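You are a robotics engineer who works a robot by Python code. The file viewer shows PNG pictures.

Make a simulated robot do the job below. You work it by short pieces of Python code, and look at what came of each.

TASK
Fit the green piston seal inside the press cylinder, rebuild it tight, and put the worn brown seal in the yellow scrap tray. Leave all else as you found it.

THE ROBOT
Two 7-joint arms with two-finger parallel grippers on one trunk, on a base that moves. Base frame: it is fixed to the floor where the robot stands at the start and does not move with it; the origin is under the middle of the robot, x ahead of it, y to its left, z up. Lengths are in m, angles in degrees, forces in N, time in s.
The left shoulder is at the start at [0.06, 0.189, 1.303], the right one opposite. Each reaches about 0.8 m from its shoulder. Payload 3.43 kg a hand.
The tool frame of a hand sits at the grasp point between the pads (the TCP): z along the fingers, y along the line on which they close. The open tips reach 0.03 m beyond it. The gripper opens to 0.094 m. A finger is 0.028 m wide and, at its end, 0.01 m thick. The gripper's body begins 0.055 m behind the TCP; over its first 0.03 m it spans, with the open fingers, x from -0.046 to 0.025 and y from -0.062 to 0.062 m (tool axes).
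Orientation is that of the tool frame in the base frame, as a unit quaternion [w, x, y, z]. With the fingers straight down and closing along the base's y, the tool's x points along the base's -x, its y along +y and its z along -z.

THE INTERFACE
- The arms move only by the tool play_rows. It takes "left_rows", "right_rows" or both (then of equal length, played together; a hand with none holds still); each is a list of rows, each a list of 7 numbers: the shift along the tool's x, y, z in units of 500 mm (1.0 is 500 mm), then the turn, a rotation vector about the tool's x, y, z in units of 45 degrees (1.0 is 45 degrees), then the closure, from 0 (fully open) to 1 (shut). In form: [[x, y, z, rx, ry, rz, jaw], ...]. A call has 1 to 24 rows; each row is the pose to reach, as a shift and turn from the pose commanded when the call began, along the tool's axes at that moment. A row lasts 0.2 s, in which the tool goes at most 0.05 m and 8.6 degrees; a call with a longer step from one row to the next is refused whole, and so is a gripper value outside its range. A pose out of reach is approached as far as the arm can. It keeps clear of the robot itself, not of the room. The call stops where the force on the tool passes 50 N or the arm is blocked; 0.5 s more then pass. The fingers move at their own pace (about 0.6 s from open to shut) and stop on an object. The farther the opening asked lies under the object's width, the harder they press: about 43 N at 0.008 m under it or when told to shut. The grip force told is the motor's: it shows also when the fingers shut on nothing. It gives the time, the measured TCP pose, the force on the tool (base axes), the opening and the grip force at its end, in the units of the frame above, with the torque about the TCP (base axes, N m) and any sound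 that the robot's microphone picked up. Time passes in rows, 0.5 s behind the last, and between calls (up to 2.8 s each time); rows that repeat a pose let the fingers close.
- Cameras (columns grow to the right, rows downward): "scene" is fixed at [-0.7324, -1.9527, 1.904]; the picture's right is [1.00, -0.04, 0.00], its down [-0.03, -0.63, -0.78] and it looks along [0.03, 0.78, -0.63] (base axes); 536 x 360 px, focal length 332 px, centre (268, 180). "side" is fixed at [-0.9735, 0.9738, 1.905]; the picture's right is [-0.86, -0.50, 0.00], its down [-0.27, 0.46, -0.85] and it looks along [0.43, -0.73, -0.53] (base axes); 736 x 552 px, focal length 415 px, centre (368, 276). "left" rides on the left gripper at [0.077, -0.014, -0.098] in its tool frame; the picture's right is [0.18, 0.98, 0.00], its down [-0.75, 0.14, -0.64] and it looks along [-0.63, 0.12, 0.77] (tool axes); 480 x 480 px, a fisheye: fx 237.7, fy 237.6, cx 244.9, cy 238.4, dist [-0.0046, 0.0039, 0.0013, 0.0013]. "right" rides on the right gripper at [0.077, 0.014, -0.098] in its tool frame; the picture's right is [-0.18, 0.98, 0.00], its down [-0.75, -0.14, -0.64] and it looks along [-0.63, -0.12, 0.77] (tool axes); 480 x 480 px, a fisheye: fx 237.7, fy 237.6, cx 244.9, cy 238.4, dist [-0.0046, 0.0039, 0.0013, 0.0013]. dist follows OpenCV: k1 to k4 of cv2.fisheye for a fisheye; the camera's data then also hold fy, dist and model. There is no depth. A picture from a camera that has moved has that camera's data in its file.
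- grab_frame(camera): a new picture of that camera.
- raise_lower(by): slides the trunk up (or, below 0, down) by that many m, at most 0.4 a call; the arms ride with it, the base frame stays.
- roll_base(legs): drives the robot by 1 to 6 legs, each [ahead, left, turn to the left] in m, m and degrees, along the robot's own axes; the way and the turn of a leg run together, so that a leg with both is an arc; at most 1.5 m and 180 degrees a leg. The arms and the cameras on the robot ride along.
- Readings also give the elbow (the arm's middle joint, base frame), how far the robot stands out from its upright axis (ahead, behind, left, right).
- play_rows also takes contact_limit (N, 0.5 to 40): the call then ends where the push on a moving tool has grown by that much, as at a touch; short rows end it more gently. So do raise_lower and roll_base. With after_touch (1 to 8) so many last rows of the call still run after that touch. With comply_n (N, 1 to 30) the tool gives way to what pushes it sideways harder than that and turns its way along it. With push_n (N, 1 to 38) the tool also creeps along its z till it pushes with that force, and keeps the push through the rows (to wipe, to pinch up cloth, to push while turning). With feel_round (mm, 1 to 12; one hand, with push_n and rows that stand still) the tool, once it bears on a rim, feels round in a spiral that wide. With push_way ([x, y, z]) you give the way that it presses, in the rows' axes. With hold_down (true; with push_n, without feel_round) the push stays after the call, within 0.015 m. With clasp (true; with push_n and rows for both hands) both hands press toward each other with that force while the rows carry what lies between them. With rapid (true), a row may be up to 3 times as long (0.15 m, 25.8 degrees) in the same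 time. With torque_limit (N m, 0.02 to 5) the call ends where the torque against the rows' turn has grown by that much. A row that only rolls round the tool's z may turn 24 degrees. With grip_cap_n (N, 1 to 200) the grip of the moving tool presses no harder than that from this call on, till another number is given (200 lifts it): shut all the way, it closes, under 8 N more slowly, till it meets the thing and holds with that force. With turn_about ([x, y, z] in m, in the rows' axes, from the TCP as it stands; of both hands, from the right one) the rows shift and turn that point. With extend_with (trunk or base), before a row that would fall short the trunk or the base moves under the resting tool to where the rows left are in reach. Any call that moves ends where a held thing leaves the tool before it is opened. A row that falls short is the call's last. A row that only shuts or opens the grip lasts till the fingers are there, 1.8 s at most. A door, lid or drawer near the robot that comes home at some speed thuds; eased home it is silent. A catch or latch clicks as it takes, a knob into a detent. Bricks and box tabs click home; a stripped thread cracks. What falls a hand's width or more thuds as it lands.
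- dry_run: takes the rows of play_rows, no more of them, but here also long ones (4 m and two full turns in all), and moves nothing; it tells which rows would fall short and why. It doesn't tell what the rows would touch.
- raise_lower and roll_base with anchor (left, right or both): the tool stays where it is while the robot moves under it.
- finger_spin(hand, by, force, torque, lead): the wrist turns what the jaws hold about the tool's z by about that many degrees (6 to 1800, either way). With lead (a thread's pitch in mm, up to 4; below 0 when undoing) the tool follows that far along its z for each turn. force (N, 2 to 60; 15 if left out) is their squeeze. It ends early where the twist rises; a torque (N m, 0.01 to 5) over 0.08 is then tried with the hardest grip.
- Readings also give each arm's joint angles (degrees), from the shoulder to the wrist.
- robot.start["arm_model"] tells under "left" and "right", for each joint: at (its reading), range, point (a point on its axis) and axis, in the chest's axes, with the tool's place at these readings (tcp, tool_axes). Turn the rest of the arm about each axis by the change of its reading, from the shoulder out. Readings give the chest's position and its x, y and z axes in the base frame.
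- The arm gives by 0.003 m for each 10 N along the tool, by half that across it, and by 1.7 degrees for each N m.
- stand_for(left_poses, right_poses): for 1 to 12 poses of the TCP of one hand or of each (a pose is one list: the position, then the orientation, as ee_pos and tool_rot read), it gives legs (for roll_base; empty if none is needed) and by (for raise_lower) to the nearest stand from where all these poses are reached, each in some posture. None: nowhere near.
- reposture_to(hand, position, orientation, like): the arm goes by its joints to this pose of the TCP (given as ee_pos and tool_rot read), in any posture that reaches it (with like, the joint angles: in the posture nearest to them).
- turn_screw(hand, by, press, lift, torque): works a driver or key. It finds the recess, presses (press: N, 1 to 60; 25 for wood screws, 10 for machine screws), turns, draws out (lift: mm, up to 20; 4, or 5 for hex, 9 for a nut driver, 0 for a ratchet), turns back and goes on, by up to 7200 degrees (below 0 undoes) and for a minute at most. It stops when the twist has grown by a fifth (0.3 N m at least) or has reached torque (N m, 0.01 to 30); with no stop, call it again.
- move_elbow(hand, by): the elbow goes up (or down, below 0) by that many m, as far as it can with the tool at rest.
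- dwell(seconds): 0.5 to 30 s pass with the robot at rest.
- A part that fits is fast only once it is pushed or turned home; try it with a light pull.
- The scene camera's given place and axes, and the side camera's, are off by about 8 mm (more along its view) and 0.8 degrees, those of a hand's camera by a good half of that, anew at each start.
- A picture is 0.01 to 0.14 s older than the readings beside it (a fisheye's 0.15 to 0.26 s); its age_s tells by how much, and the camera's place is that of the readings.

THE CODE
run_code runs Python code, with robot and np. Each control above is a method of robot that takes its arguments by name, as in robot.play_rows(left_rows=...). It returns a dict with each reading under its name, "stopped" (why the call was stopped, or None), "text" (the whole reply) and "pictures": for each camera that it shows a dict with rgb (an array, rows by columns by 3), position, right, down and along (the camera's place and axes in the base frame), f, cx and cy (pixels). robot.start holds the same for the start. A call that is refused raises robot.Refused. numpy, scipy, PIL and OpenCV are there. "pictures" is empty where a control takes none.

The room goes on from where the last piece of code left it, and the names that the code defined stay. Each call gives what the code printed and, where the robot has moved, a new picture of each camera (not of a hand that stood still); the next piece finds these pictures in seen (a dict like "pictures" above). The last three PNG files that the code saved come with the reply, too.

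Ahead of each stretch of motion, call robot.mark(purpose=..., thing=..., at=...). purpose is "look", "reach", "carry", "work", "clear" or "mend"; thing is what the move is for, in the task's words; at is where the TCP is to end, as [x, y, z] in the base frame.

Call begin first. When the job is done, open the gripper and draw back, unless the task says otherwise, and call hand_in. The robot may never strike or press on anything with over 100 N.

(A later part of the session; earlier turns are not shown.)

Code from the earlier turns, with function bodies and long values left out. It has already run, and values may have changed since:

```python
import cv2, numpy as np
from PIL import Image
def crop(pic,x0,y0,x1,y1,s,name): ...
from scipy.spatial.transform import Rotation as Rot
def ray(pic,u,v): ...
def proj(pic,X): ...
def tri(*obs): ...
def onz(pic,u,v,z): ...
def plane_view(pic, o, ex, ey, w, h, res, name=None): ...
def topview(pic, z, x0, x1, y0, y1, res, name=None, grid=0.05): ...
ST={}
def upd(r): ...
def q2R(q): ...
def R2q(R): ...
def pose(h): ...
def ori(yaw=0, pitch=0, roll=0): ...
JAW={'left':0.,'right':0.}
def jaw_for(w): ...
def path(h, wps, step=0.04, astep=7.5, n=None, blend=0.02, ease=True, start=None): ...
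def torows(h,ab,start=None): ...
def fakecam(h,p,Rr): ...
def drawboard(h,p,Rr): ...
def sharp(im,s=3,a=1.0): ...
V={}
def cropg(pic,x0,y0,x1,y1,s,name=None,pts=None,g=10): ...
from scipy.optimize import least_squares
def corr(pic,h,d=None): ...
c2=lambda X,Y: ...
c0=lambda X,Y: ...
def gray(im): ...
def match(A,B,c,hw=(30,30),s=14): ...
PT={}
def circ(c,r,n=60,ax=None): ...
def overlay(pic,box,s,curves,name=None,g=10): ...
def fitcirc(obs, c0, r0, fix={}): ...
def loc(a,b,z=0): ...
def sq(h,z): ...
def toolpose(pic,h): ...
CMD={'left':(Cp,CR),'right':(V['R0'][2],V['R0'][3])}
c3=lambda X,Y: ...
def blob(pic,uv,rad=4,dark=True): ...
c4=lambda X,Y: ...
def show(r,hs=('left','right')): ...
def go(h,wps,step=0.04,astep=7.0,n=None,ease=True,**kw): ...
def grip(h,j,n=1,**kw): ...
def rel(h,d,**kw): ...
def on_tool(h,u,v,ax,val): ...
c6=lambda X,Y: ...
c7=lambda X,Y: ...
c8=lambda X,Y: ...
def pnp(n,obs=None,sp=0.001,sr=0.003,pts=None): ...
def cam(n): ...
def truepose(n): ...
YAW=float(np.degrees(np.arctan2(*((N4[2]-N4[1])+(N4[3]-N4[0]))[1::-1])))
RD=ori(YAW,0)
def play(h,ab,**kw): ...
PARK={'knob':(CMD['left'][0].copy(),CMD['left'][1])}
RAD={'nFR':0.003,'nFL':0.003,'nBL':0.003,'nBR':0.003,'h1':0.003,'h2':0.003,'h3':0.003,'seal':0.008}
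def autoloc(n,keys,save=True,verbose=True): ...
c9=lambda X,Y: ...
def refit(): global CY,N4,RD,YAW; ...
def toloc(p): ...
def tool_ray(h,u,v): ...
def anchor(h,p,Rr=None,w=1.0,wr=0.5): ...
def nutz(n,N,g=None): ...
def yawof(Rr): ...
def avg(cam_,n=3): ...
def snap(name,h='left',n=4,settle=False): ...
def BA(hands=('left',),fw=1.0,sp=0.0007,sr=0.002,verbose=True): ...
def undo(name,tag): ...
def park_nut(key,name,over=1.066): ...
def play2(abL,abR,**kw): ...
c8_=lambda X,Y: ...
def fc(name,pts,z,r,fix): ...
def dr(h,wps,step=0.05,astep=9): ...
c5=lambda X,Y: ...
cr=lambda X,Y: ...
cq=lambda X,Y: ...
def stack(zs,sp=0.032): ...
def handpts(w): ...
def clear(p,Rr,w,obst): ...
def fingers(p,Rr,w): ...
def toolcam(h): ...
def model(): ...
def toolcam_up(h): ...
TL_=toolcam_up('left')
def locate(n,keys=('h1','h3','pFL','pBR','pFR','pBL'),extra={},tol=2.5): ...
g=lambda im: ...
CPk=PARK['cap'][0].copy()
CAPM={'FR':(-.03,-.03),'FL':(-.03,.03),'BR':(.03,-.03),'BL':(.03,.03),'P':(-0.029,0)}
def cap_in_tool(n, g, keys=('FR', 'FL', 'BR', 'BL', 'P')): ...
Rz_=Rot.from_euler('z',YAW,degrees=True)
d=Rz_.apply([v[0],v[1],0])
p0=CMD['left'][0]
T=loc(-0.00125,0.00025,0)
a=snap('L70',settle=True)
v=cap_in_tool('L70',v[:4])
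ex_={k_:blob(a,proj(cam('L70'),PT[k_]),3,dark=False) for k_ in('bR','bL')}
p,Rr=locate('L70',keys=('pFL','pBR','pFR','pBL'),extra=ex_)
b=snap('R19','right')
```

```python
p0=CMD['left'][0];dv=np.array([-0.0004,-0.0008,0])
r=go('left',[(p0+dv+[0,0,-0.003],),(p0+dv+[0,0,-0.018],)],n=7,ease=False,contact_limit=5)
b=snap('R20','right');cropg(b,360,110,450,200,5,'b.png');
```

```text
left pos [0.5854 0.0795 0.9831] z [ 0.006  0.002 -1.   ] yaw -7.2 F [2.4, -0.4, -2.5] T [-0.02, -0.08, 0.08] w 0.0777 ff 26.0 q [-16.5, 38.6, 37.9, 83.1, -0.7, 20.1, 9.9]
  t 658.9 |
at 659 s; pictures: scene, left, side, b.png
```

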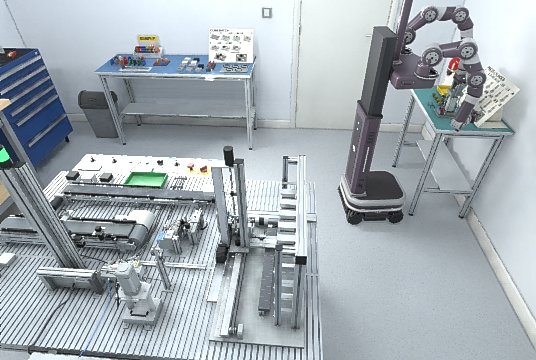

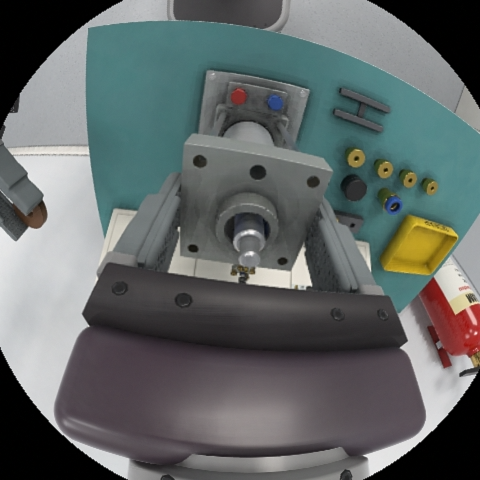

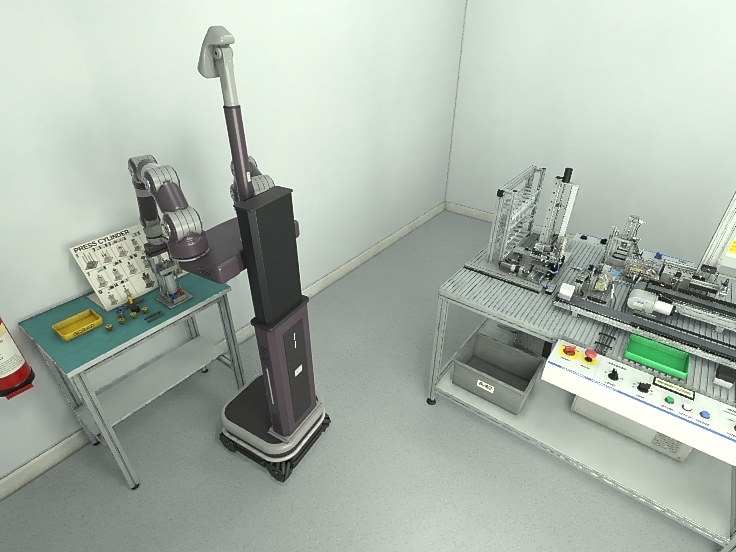

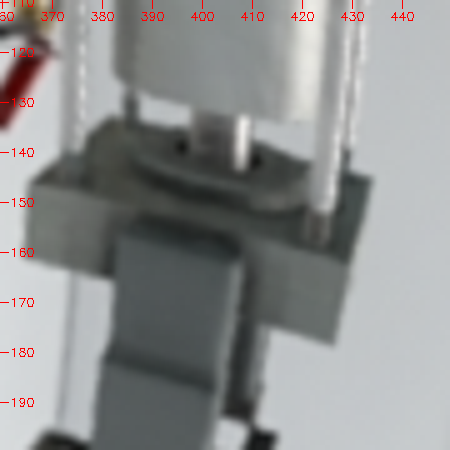

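```python
p0=CMD['left'][0];dv=np.array([0.0007,0.0001,0])
r=go('left',[(p0+dv+[0,0,-0.004],),(p0+dv+[0,0,-0.0255],)],n=9,ease=False,contact_limit=9)
a=snap('L71');b=snap('R21','right')
p,Rr=locate('L71',keys=('pFL','pBR','pFR','pBL'));v=cap_in_tool('L71',v[:4],keys=('P',)*1) if 0 else v
print('cap top z',p[2]+v[2])
Image.fromarray(np.hstack([cropg(V['L43'][1],170,120,340,290,4),cropg(a,170,120,340,290,4)])).save('a.png');cropg(b,360,110,450,200,5,'b.png');
```

```text
left pos [0.5847 0.0792 0.978 ] z [ 0.004 -0.002 -1.   ] yaw -7.2 F [0.7, -0.4, -2.9] T [-0.01, -0.01, 0.03] w 0.0777 ff 26.1 q [-16.1, 39.6, 38.0, 82.5, 0.4, 19.6, 8.4]
  t 660.4 | stopped in row 5 (left hand): the force on the tool changed by as much as was asked; the commanded pose now lies on the row's line, as far along as the tool got
L71 true [0.5857 0.0801 0.9763] loc [-1.8  0.9] minus CMD mm [-0.8  1.4 -1.8] rot [-0.2  -0.08 -0.05] res 0.18 ['pFL', 'pBR', 'pFR', 'pBL']
cap top z 0.960836679767751
at 660 s; pictures: scene, left, side, a.png, b.png
```

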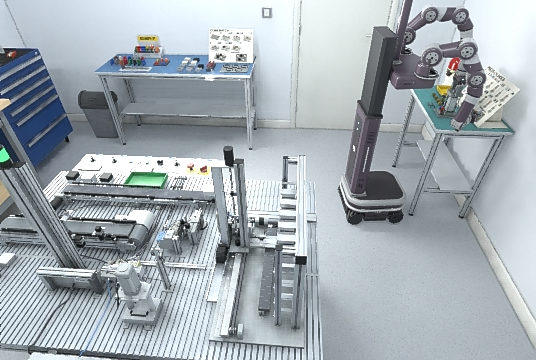

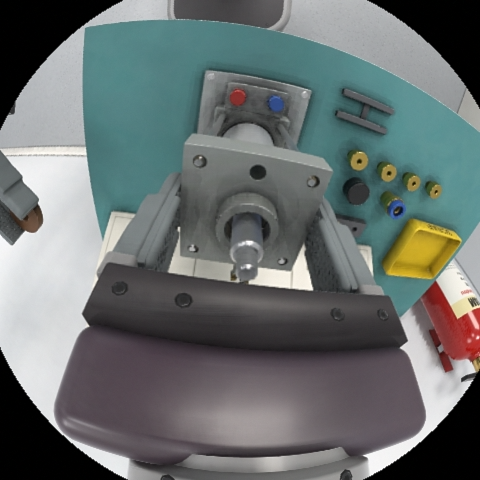

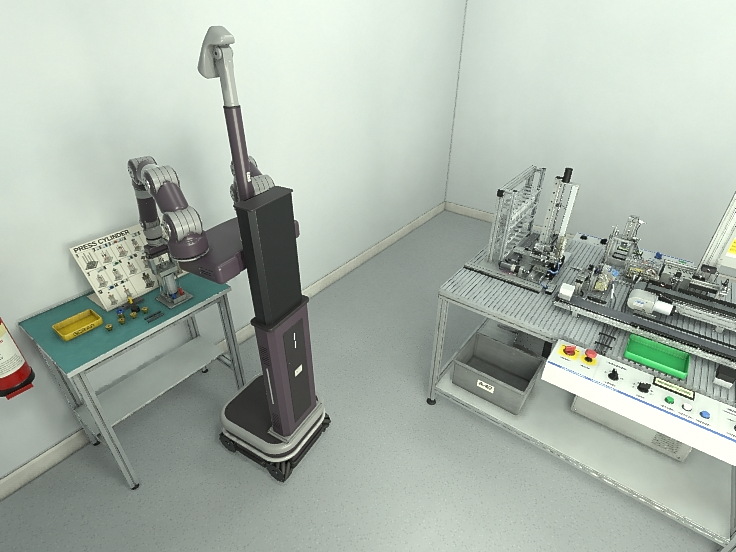

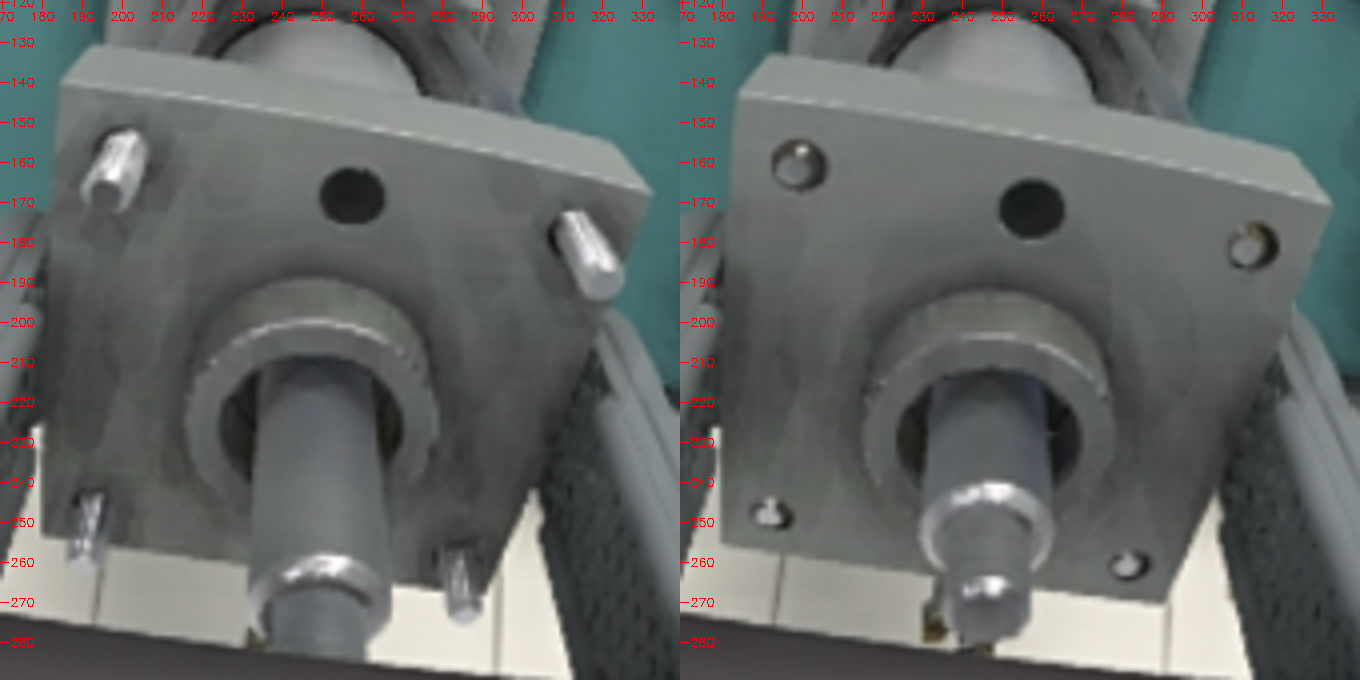

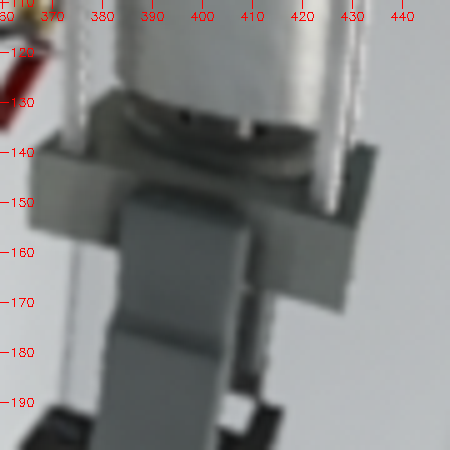

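```python
import inspect
print(pose('left'), CMD['left'][0], yawof(CMD['left'][1]), JAW)
print(list(V.keys())[-12:])
```

```text
(array([0.5847, 0.0792, 0.978 ]), Rotation.from_matrix(array([[-0.99205383,  0.12575477,  0.00386609],
                            [ 0.12574677,  0.99205983, -0.00224805],
                            [-0.00411809, -0.00174404, -0.99999   ]]))) [0.58650343 0.07869342 0.9780295 ] -7.174269084820632 {'left': 1.0, 'right': 1.0}
['L64', 'L65', 'R18', 'L66', 'L67', 'L68', 'L69', 'L70', 'R19', 'R20', 'L71', 'R21']
at 660 s; pictures: none, as the robot has not moved
```

```python
a=snap('L72');b=snap('R22','right')
Image.fromarray(a['rgb'].astype(np.uint8)).resize((960,960),Image.LANCZOS).save('a.png')
cropg(b,340,80,470,260,6,'b.png')
cropg(V['L43'][1],130,80,370,320,4,'c.png')
print(V['L43'][2], ST['left_wrist_force'])
```

```text
[0.5873 0.0788 0.9644] [0.7, -0.4, -2.9]
at 660 s; pictures: a.png, b.png, c.png
```

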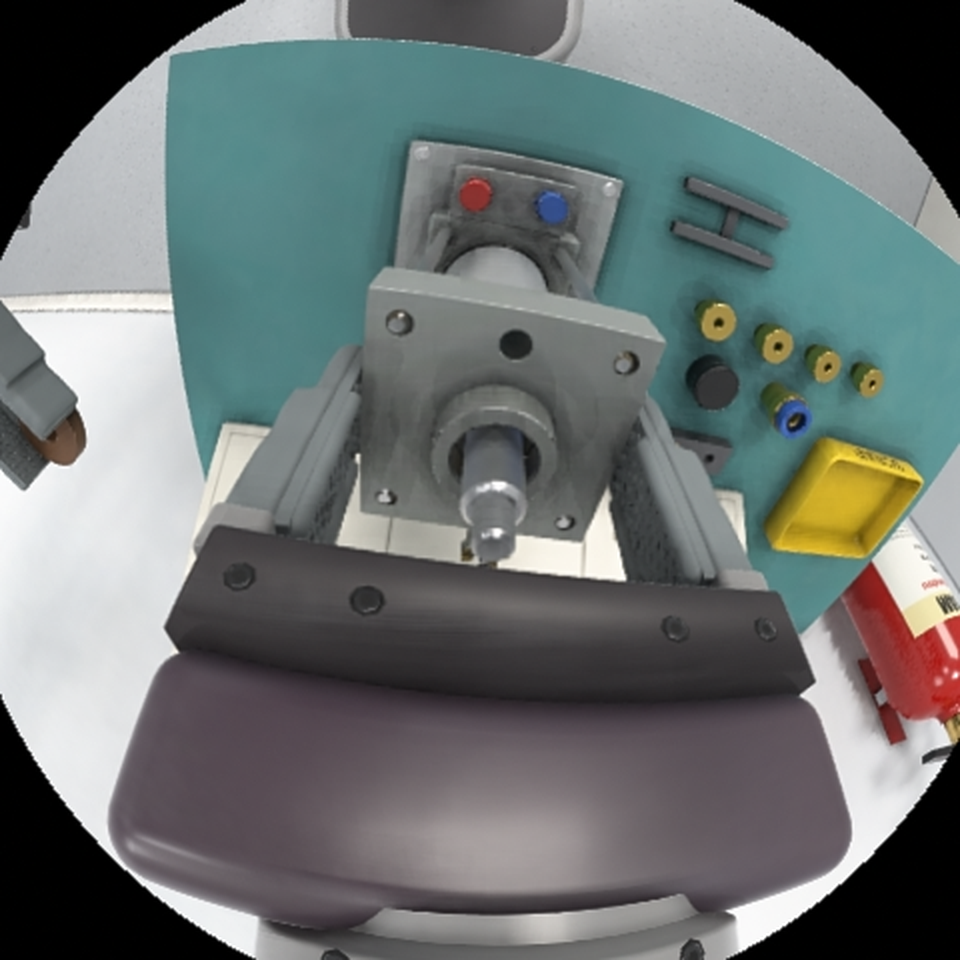

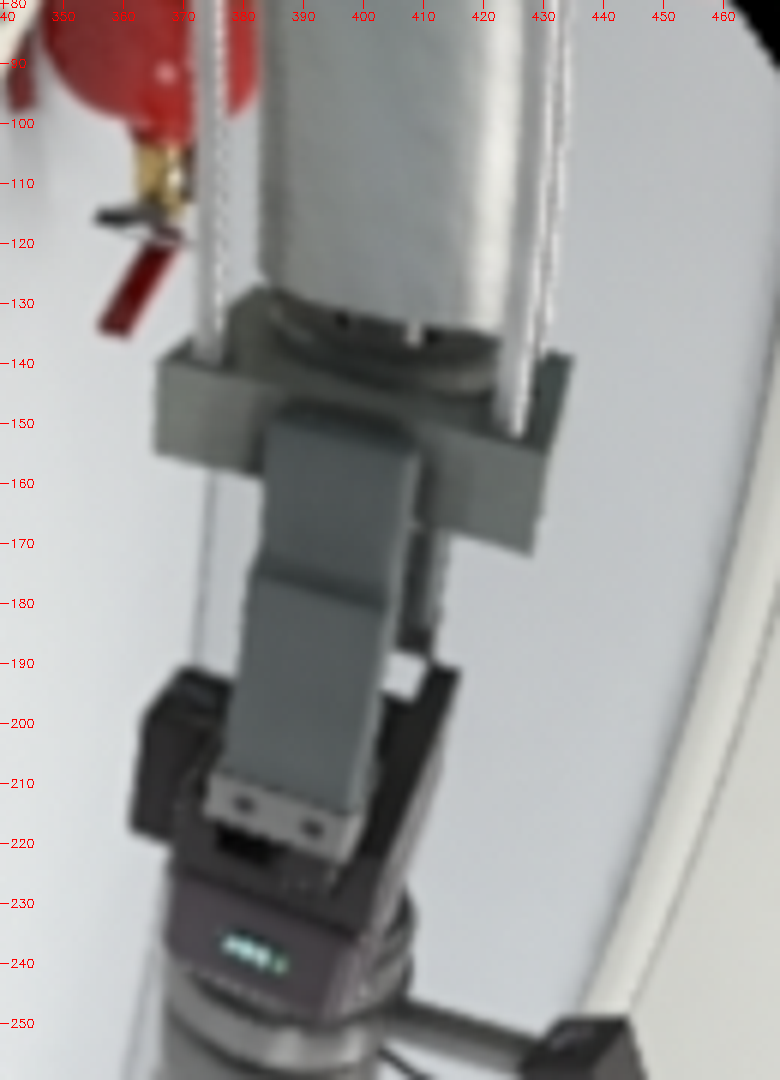

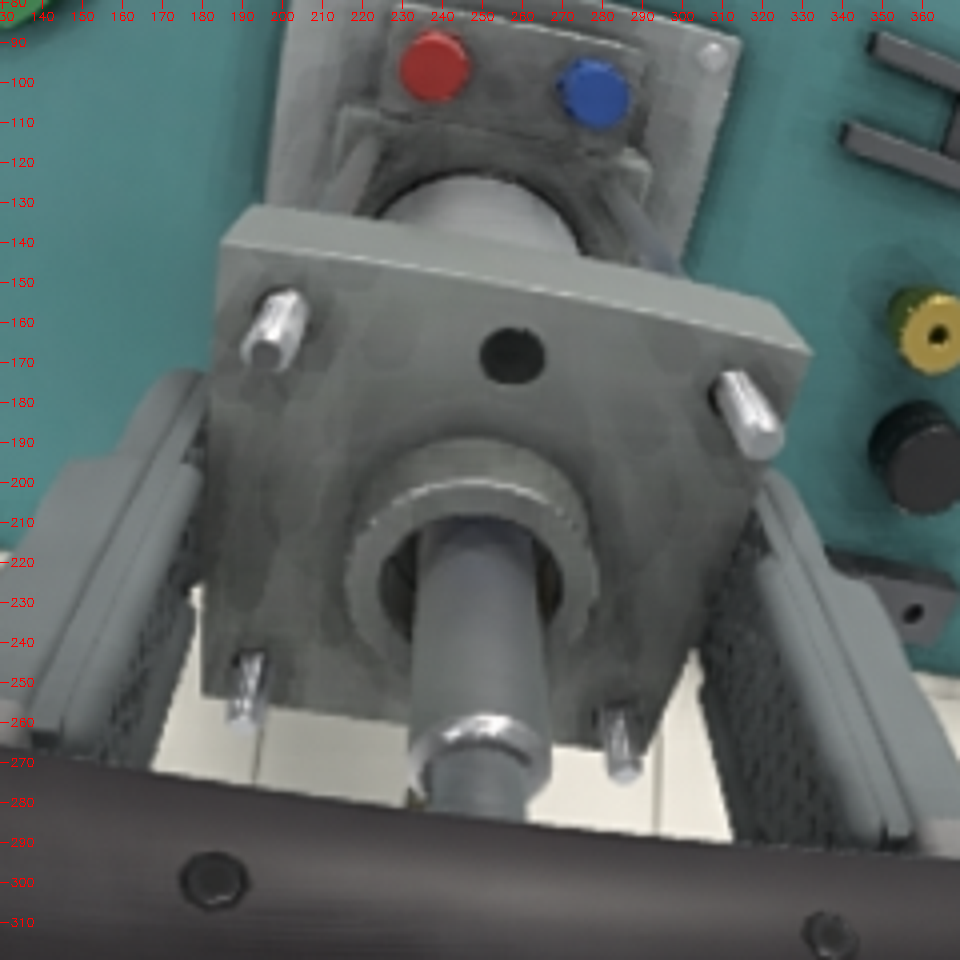

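```python
a=V['L72'][1]
ims=[cropg(a,u-12,v-12,u+12,v+12,20,g=4) for u,v in [(199,161),(313,181),(192,248),(282,260)]]
Image.fromarray(np.vstack([np.hstack(ims[:2]),np.hstack(ims[2:])])).save('a.png')
cropg(a,205,180,295,290,9,'b.png')
p,Rr=locate('L72',keys=('pFL','pBR','pFR','pBL','red','blue','bR','bL'))
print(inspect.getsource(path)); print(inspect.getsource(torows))
```

```text
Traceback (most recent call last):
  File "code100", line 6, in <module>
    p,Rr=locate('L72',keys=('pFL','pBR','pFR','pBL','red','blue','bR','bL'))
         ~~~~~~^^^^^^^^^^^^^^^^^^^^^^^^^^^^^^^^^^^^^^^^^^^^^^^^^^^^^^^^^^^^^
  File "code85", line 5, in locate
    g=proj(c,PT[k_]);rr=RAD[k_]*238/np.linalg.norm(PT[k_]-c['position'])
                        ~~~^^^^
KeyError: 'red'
at 660 s; pictures: a.png, b.png
```

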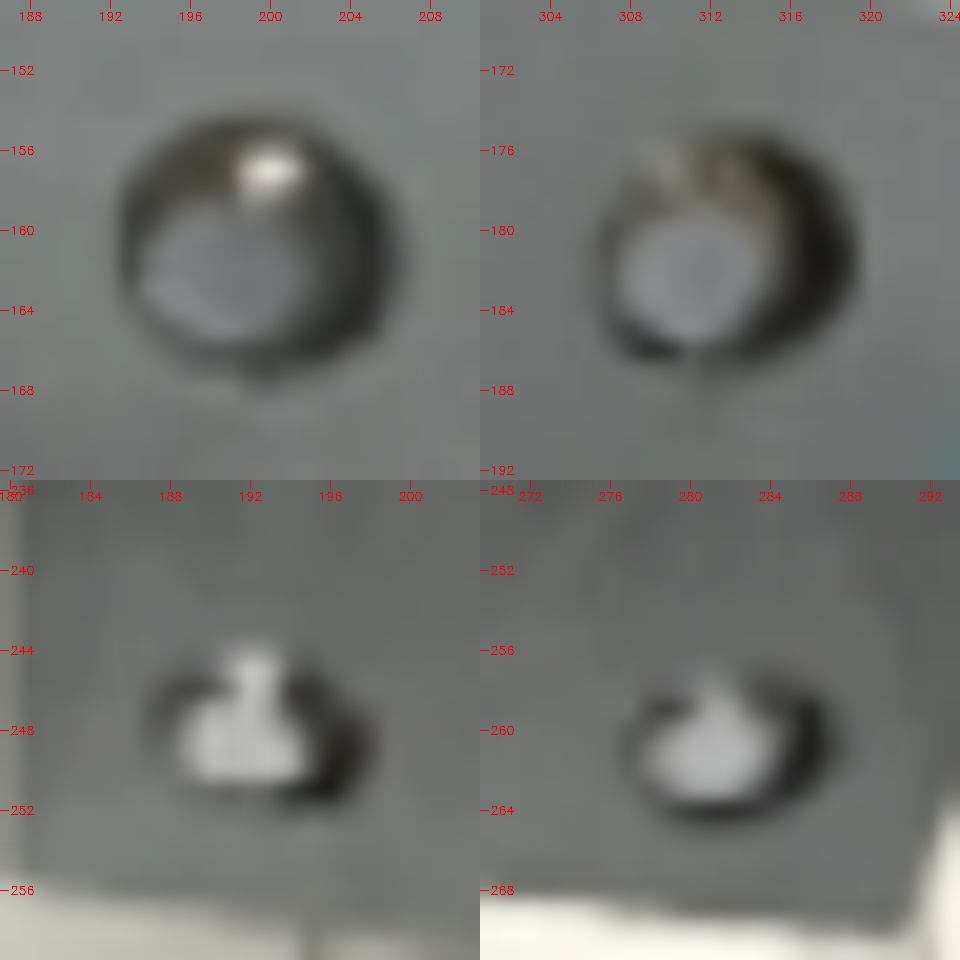

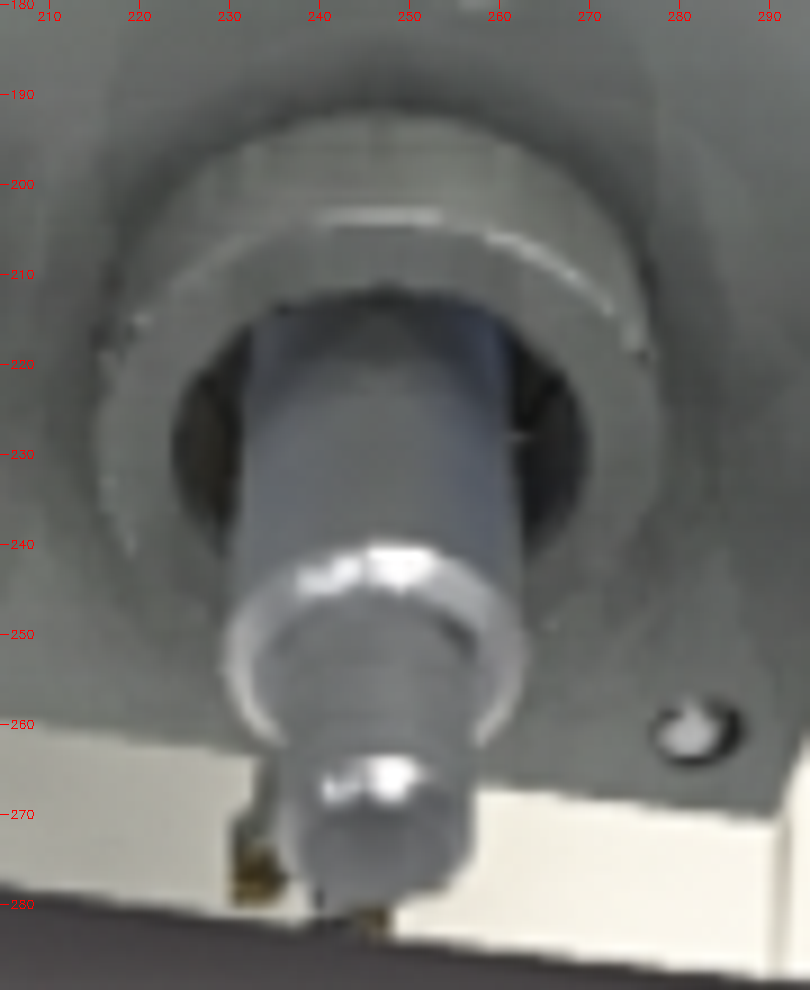

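```python
robot.mark(purpose='carry',thing='cap of the press cylinder',at=[0.586,0.0793,0.9634])
p0,R0=CMD['left']
ab=[(p0+np.array([0.0003,-0.0006,-0.002]),R0,1.0)]+[(p0+np.array([0.0003,-0.0006,-0.002-0.002*i]),R0,1.0) for i in range(1,8)]
r=play('left',ab,contact_limit=12);show(r,('left',))
a=snap('L73',settle=True);b=snap('R23','right')
print(ST['left_wrist_force'],pose('left')[0])
cropg(a,130,80,370,320,4,'a.png');cropg(b,340,80,470,260,6,'b.png')
```

```text
left pos [0.5867 0.0784 0.9638] z [ 0.004 -0.002 -1.   ] yaw -7.2 F [0.7, 3.1, 1.3] T [0.03, 0.04, 0.02] w 0.0777 ff 26.4 q [-16.3, 42.3, 38.1, 80.6, 0.3, 18.8, 8.7]
  t 662.2 | 
[0.2, 1.8, 1.6] [0.5866 0.0784 0.9638]
at 663 s; pictures: scene, right, left, side, a.png, b.png
```

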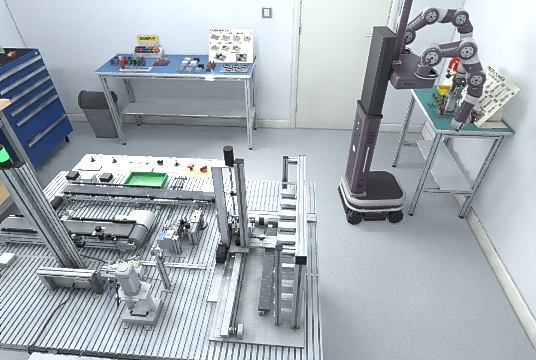

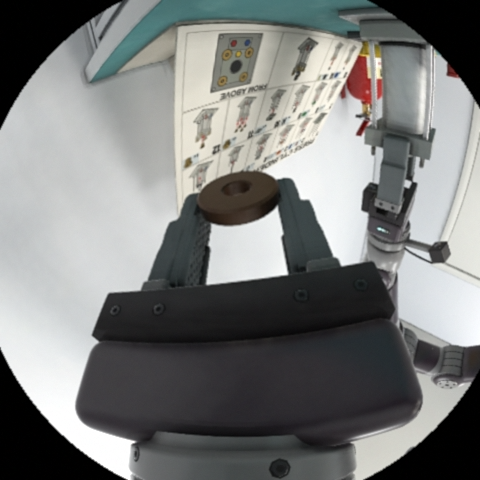

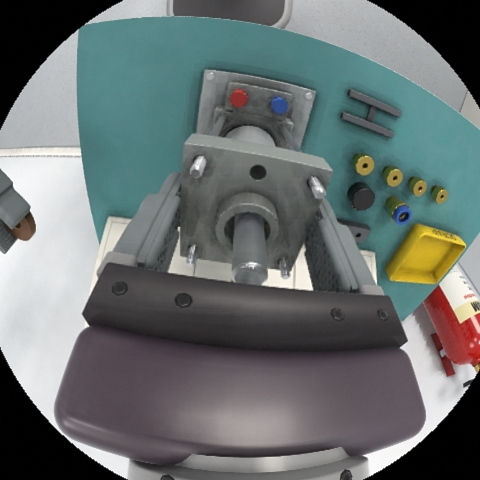

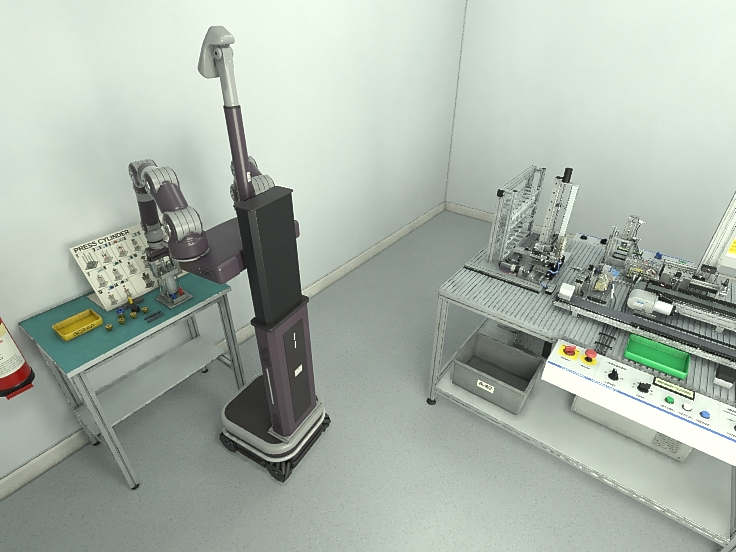

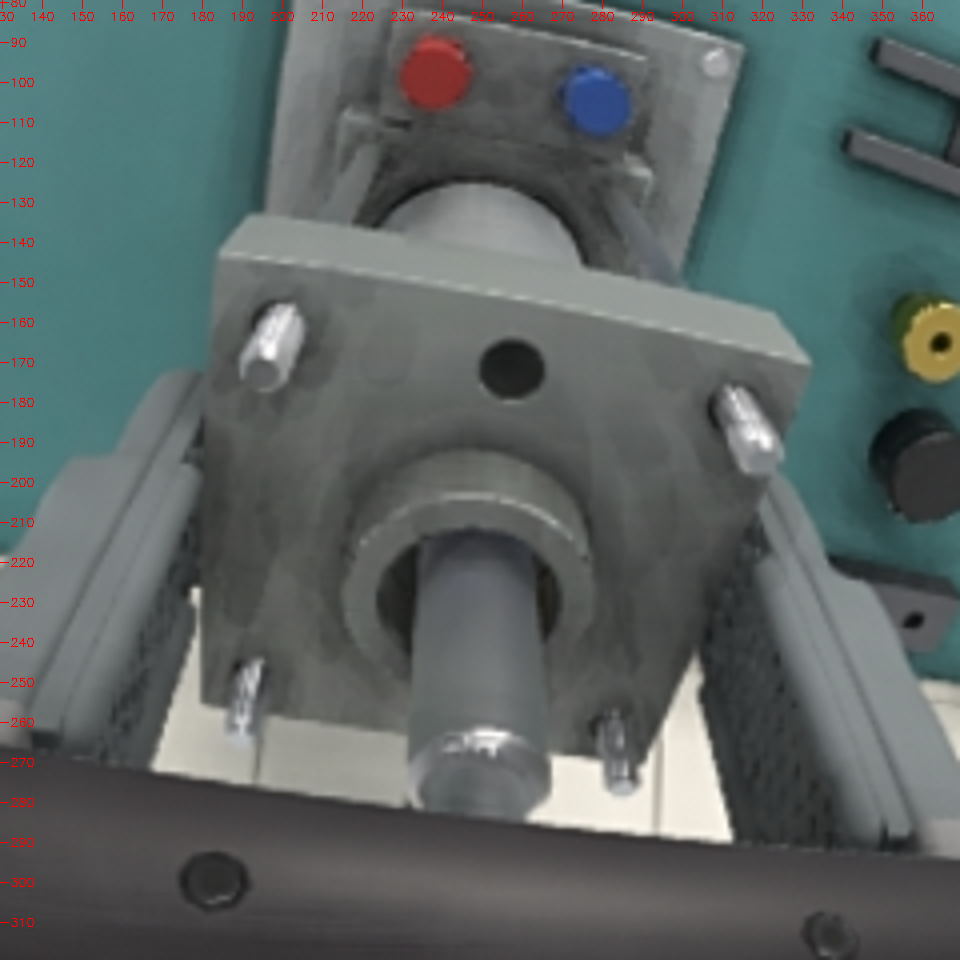

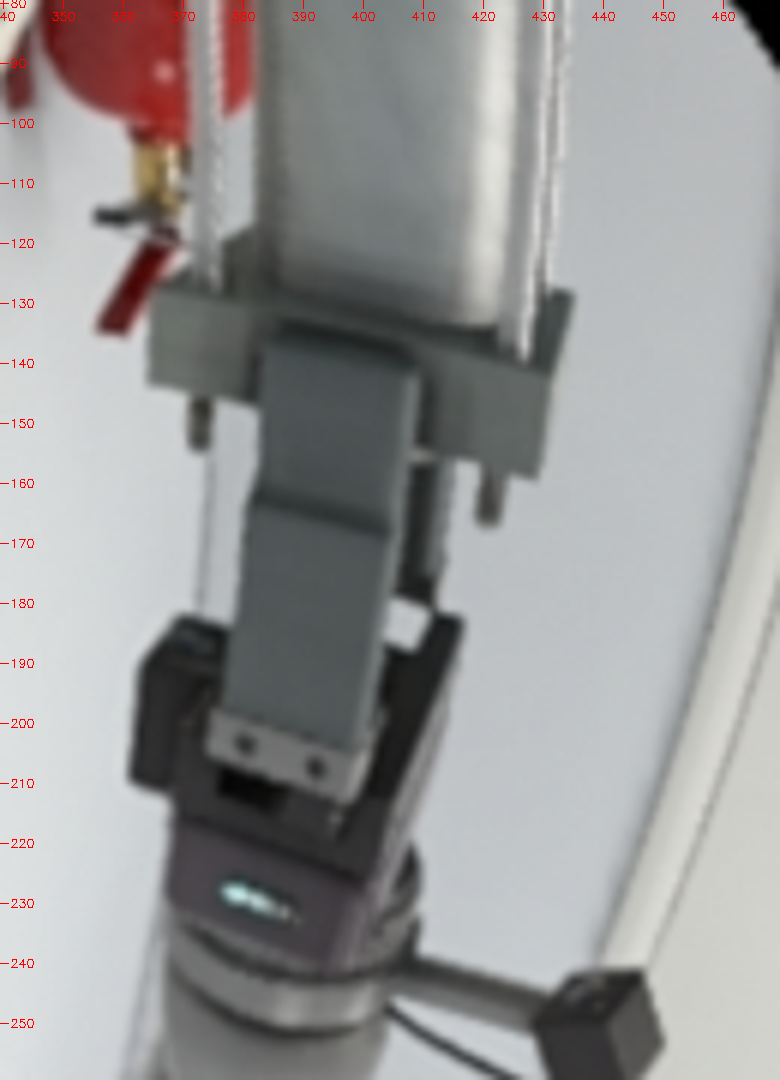

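```python
print(RAD)
p0,R0=CMD['left']
robot.mark(purpose='clear',thing='cap of the press cylinder',at=[p0[0],p0[1],1.05])
r=play('left',[(p0+[0,0.0003,0.0008],R0,0.0)]);show(r,('left',))
N=PT['pFL']
robot.mark(purpose='reach',thing='front left nut of the press cylinder',at=[N[0],N[1],0.844])
j=jaw_for(0.034)
ab=path('left',[(p0+[0,0,0.04],R0,0.0),(p0+[0,0.004,0.088],RD,0.1),([0.589,0.135,1.06],RD,0.45),([N[0],N[1]-0.008,1.0],RD,j),([N[0],N[1],0.93],RD,j),([N[0],N[1],0.864],RD,j)],step=0.04,start=CMD['left'])
r=play('left',ab);show(r,('left',))
a=snap('L74',settle=True)
cropg(a,130,80,370,320,4,'a.png')
```

```text
{'nFR': 0.003, 'nFL': 0.003, 'nBL': 0.003, 'nBR': 0.003, 'h1': 0.003, 'h2': 0.003, 'h3': 0.003, 'seal': 0.008, 'ph': 0.0042, 'pFL': 0.003, 'pBR': 0.003, 'pFR': 0.003, 'pBL': 0.003}
left pos [0.5855 0.079  0.9626] z [ 0.004 -0.    -1.   ] yaw -7.2 F [-0.2, -0.1, -0.2] T [-0.03, -0.01, 0.01] w 0.0939 ff 0.0 q [-16.2, 42.5, 38.1, 80.4, 0.4, 18.8, 8.6]
  t 663.9 | 
left pos [0.5881 0.2169 0.8655] z [ 0.002  0.002 -1.   ] yaw -7.1 F [-0.1, 0.7, 0.5] T [-0.01, 0.01, 0.01] w 0.0343 ff 0.0 q [4.1, 58.9, 39.3, 69.7, -0.9, 11.9, -10.5]
  t 666.6 |
at 667 s; pictures: scene, left, side, a.png
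```

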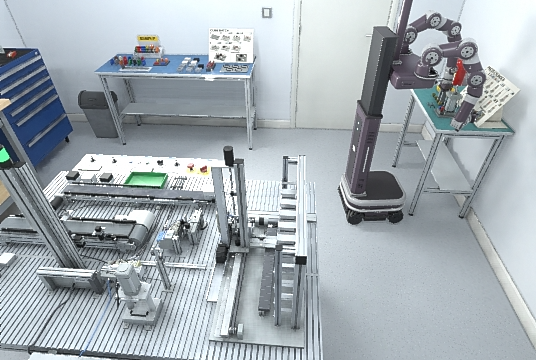

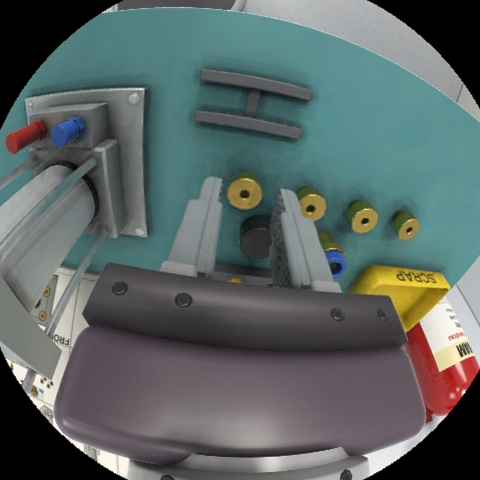

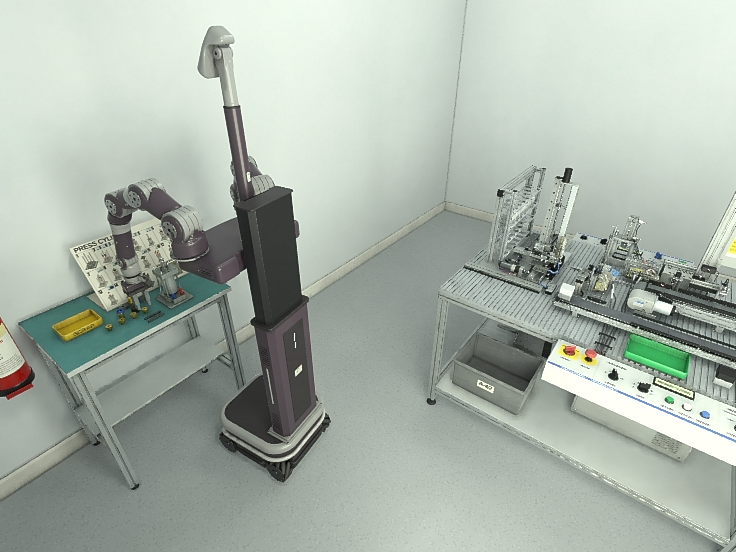

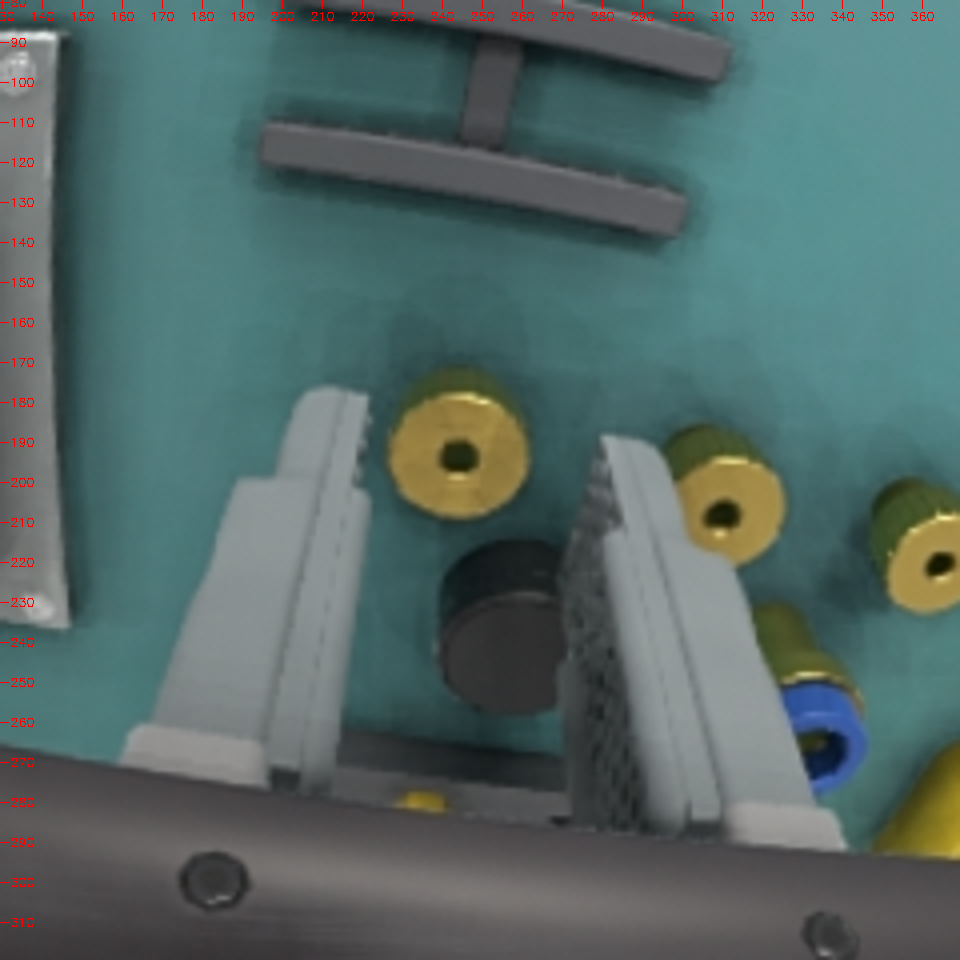

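```python
p,Rr=locate('L74',keys=('pFL','pBR','pFR','pBL'))
print(CMD['left'][0])
u=blob(V['L74'][1],(244,193),6);print(u, on_tool('left',u[0],u[1],2,p[2]-0.8195))
print(PT['pFL'])
```

```text
L74 true [0.5886 0.2171 0.8644] loc [-16.1 137.2] minus CMD mm [-2.7  1.7  0.4] rot [ 0.18 -0.14  0.09] res 0.19 ['pFL', 'pBR', 'pFR', 'pBL']
[0.5912593  0.21542089 0.864     ]
(np.float64(244.29458339499777), np.float64(193.78932958413498)) [-0.00223194 -0.0015735   0.04490051]
[0.5912593  0.21542089 0.81851043]
at 667 s; pictures: none, as the robot has not moved
```

```python
def nutoff(n,dz=None,guess=None):
    pic=V[n][1]
    dz=dz or 0.0245
    # expected pixel of a centred nut top
    tp,tR=toolpose(pic,'left');c=corr(pic,'left')
    g=guess or proj(c,tp+tR.apply([0,0,dz]))
    u=blob(pic,g,8);o=on_tool('left',u[0],u[1],2,dz)
    print(n,'hole px',np.round(u,1),'tool mm',np.round(o*1000,2));return o
anchor('left',p,w=0.85)
r=go('left',[([N[0],N[1],0.8435],RD)],n=3,ease=False)
a=snap('L75',settle=True)
p,Rr=locate('L75',keys=('pFL','pBR','pFR','pBL'))
nutoff('L75',p[2]-0.8192)
cropg(a,170,130,330,290,6,'a.png')
```

```text
left pos [0.5928 0.2152 0.8431] z [ 0.     0.004 -1.   ] yaw -7.2 F [-0.3, 0.1, -0.1] T [0.0, -0.01, -0.01] w 0.0343 ff 0.1 q [3.8, 64.0, 38.0, 65.6, -0.9, 12.3, -10.2]
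  t 668.0 | 
L75 true [0.5928 0.2157 0.8435] loc [-11.7 136.3] minus CMD mm [ 1.6  0.3 -0. ] rot [ 0.11 -0.01  0.03] res 0.11 ['pFL', 'pBR', 'pFR', 'pBL']
L75 hole px [246.9 204.6] tool mm [ 1.95 -0.68 24.29]
at 668 s; pictures: scene, left, side, a.png
```

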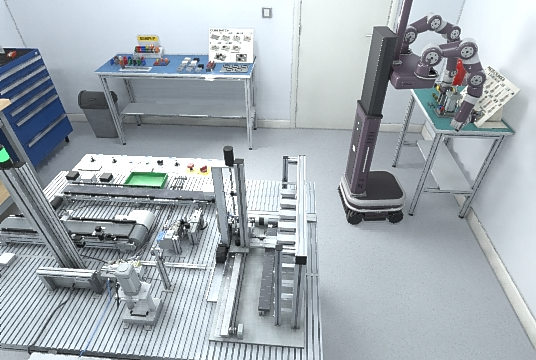

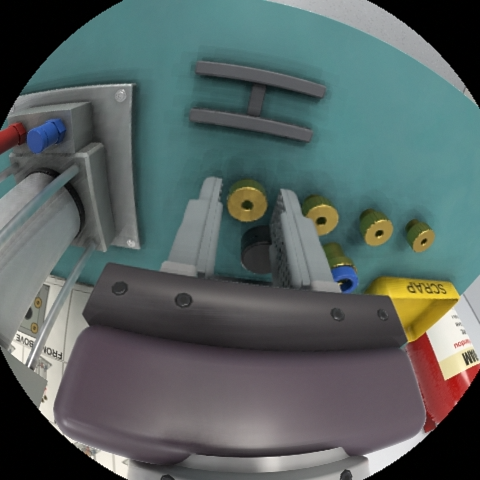

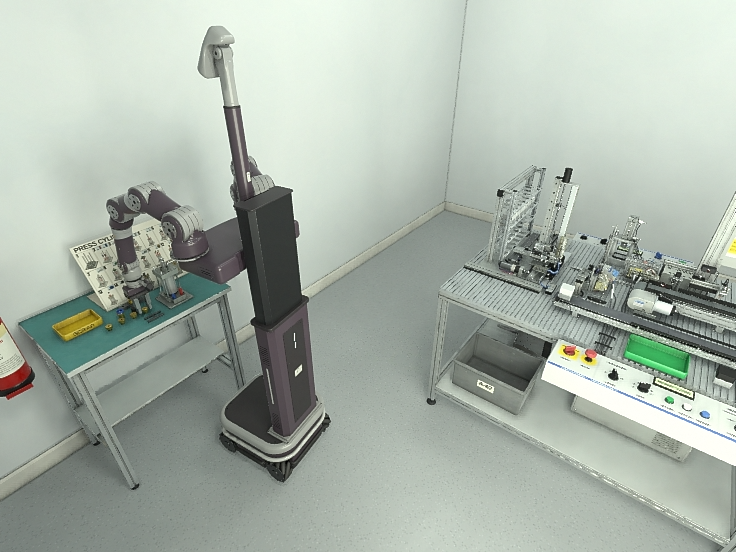

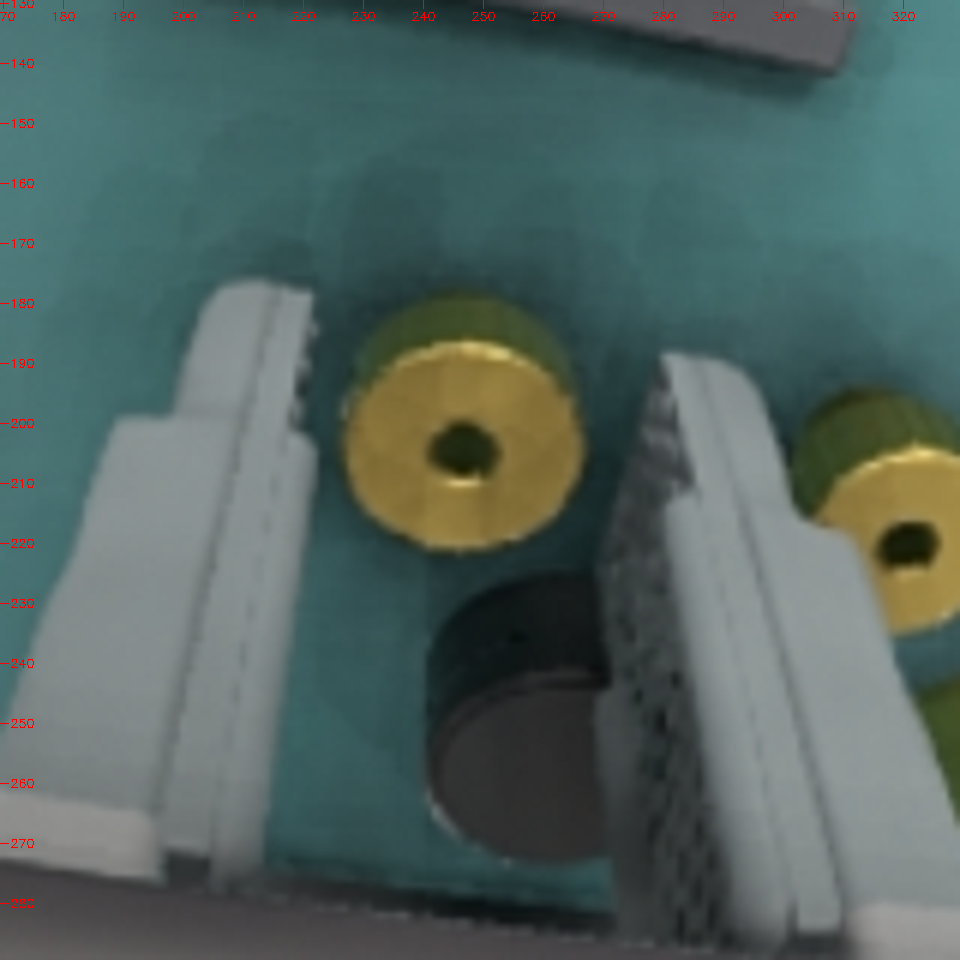

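```python
p0,R0=CMD['left']
q=p0+[-0.0018,-0.0002,0]
r=play('left',[(q,R0,JAW['left']),(q,R0,JAW['left']),(q,R0,1.0)],grip_cap_n=20);show(r,('left',))
a=snap('L76',settle=False)
p,Rr=locate('L76',keys=('pFL','pBR','pFR','pBL'))
nutoff('L76',p[2]-0.8192)
cropg(a,170,130,330,290,6,'a.png')
```

```text
left pos [0.5907 0.215  0.8434] z [ 0.004  0.006 -1.   ] yaw -7.1 F [0.5, -0.2, 0.1] T [0.03, -0.01, -0.01] w 0.0228 ff 16.4 q [3.7, 63.6, 38.5, 66.1, -1.2, 11.3, -9.9]
  t 669.9 | 
L76 true [0.5913 0.2153 0.8425] loc [-13.2 135.7] minus CMD mm [ 1.8  0.1 -1. ] rot [ 0.13 -0.31  0.02] res 0.21 ['pFL', 'pBR', 'pFR', 'pBL']
L76 hole px [247.4 207.6] tool mm [ 0.46 -0.07 23.33]
at 670 s; pictures: scene, left, side, a.png
```

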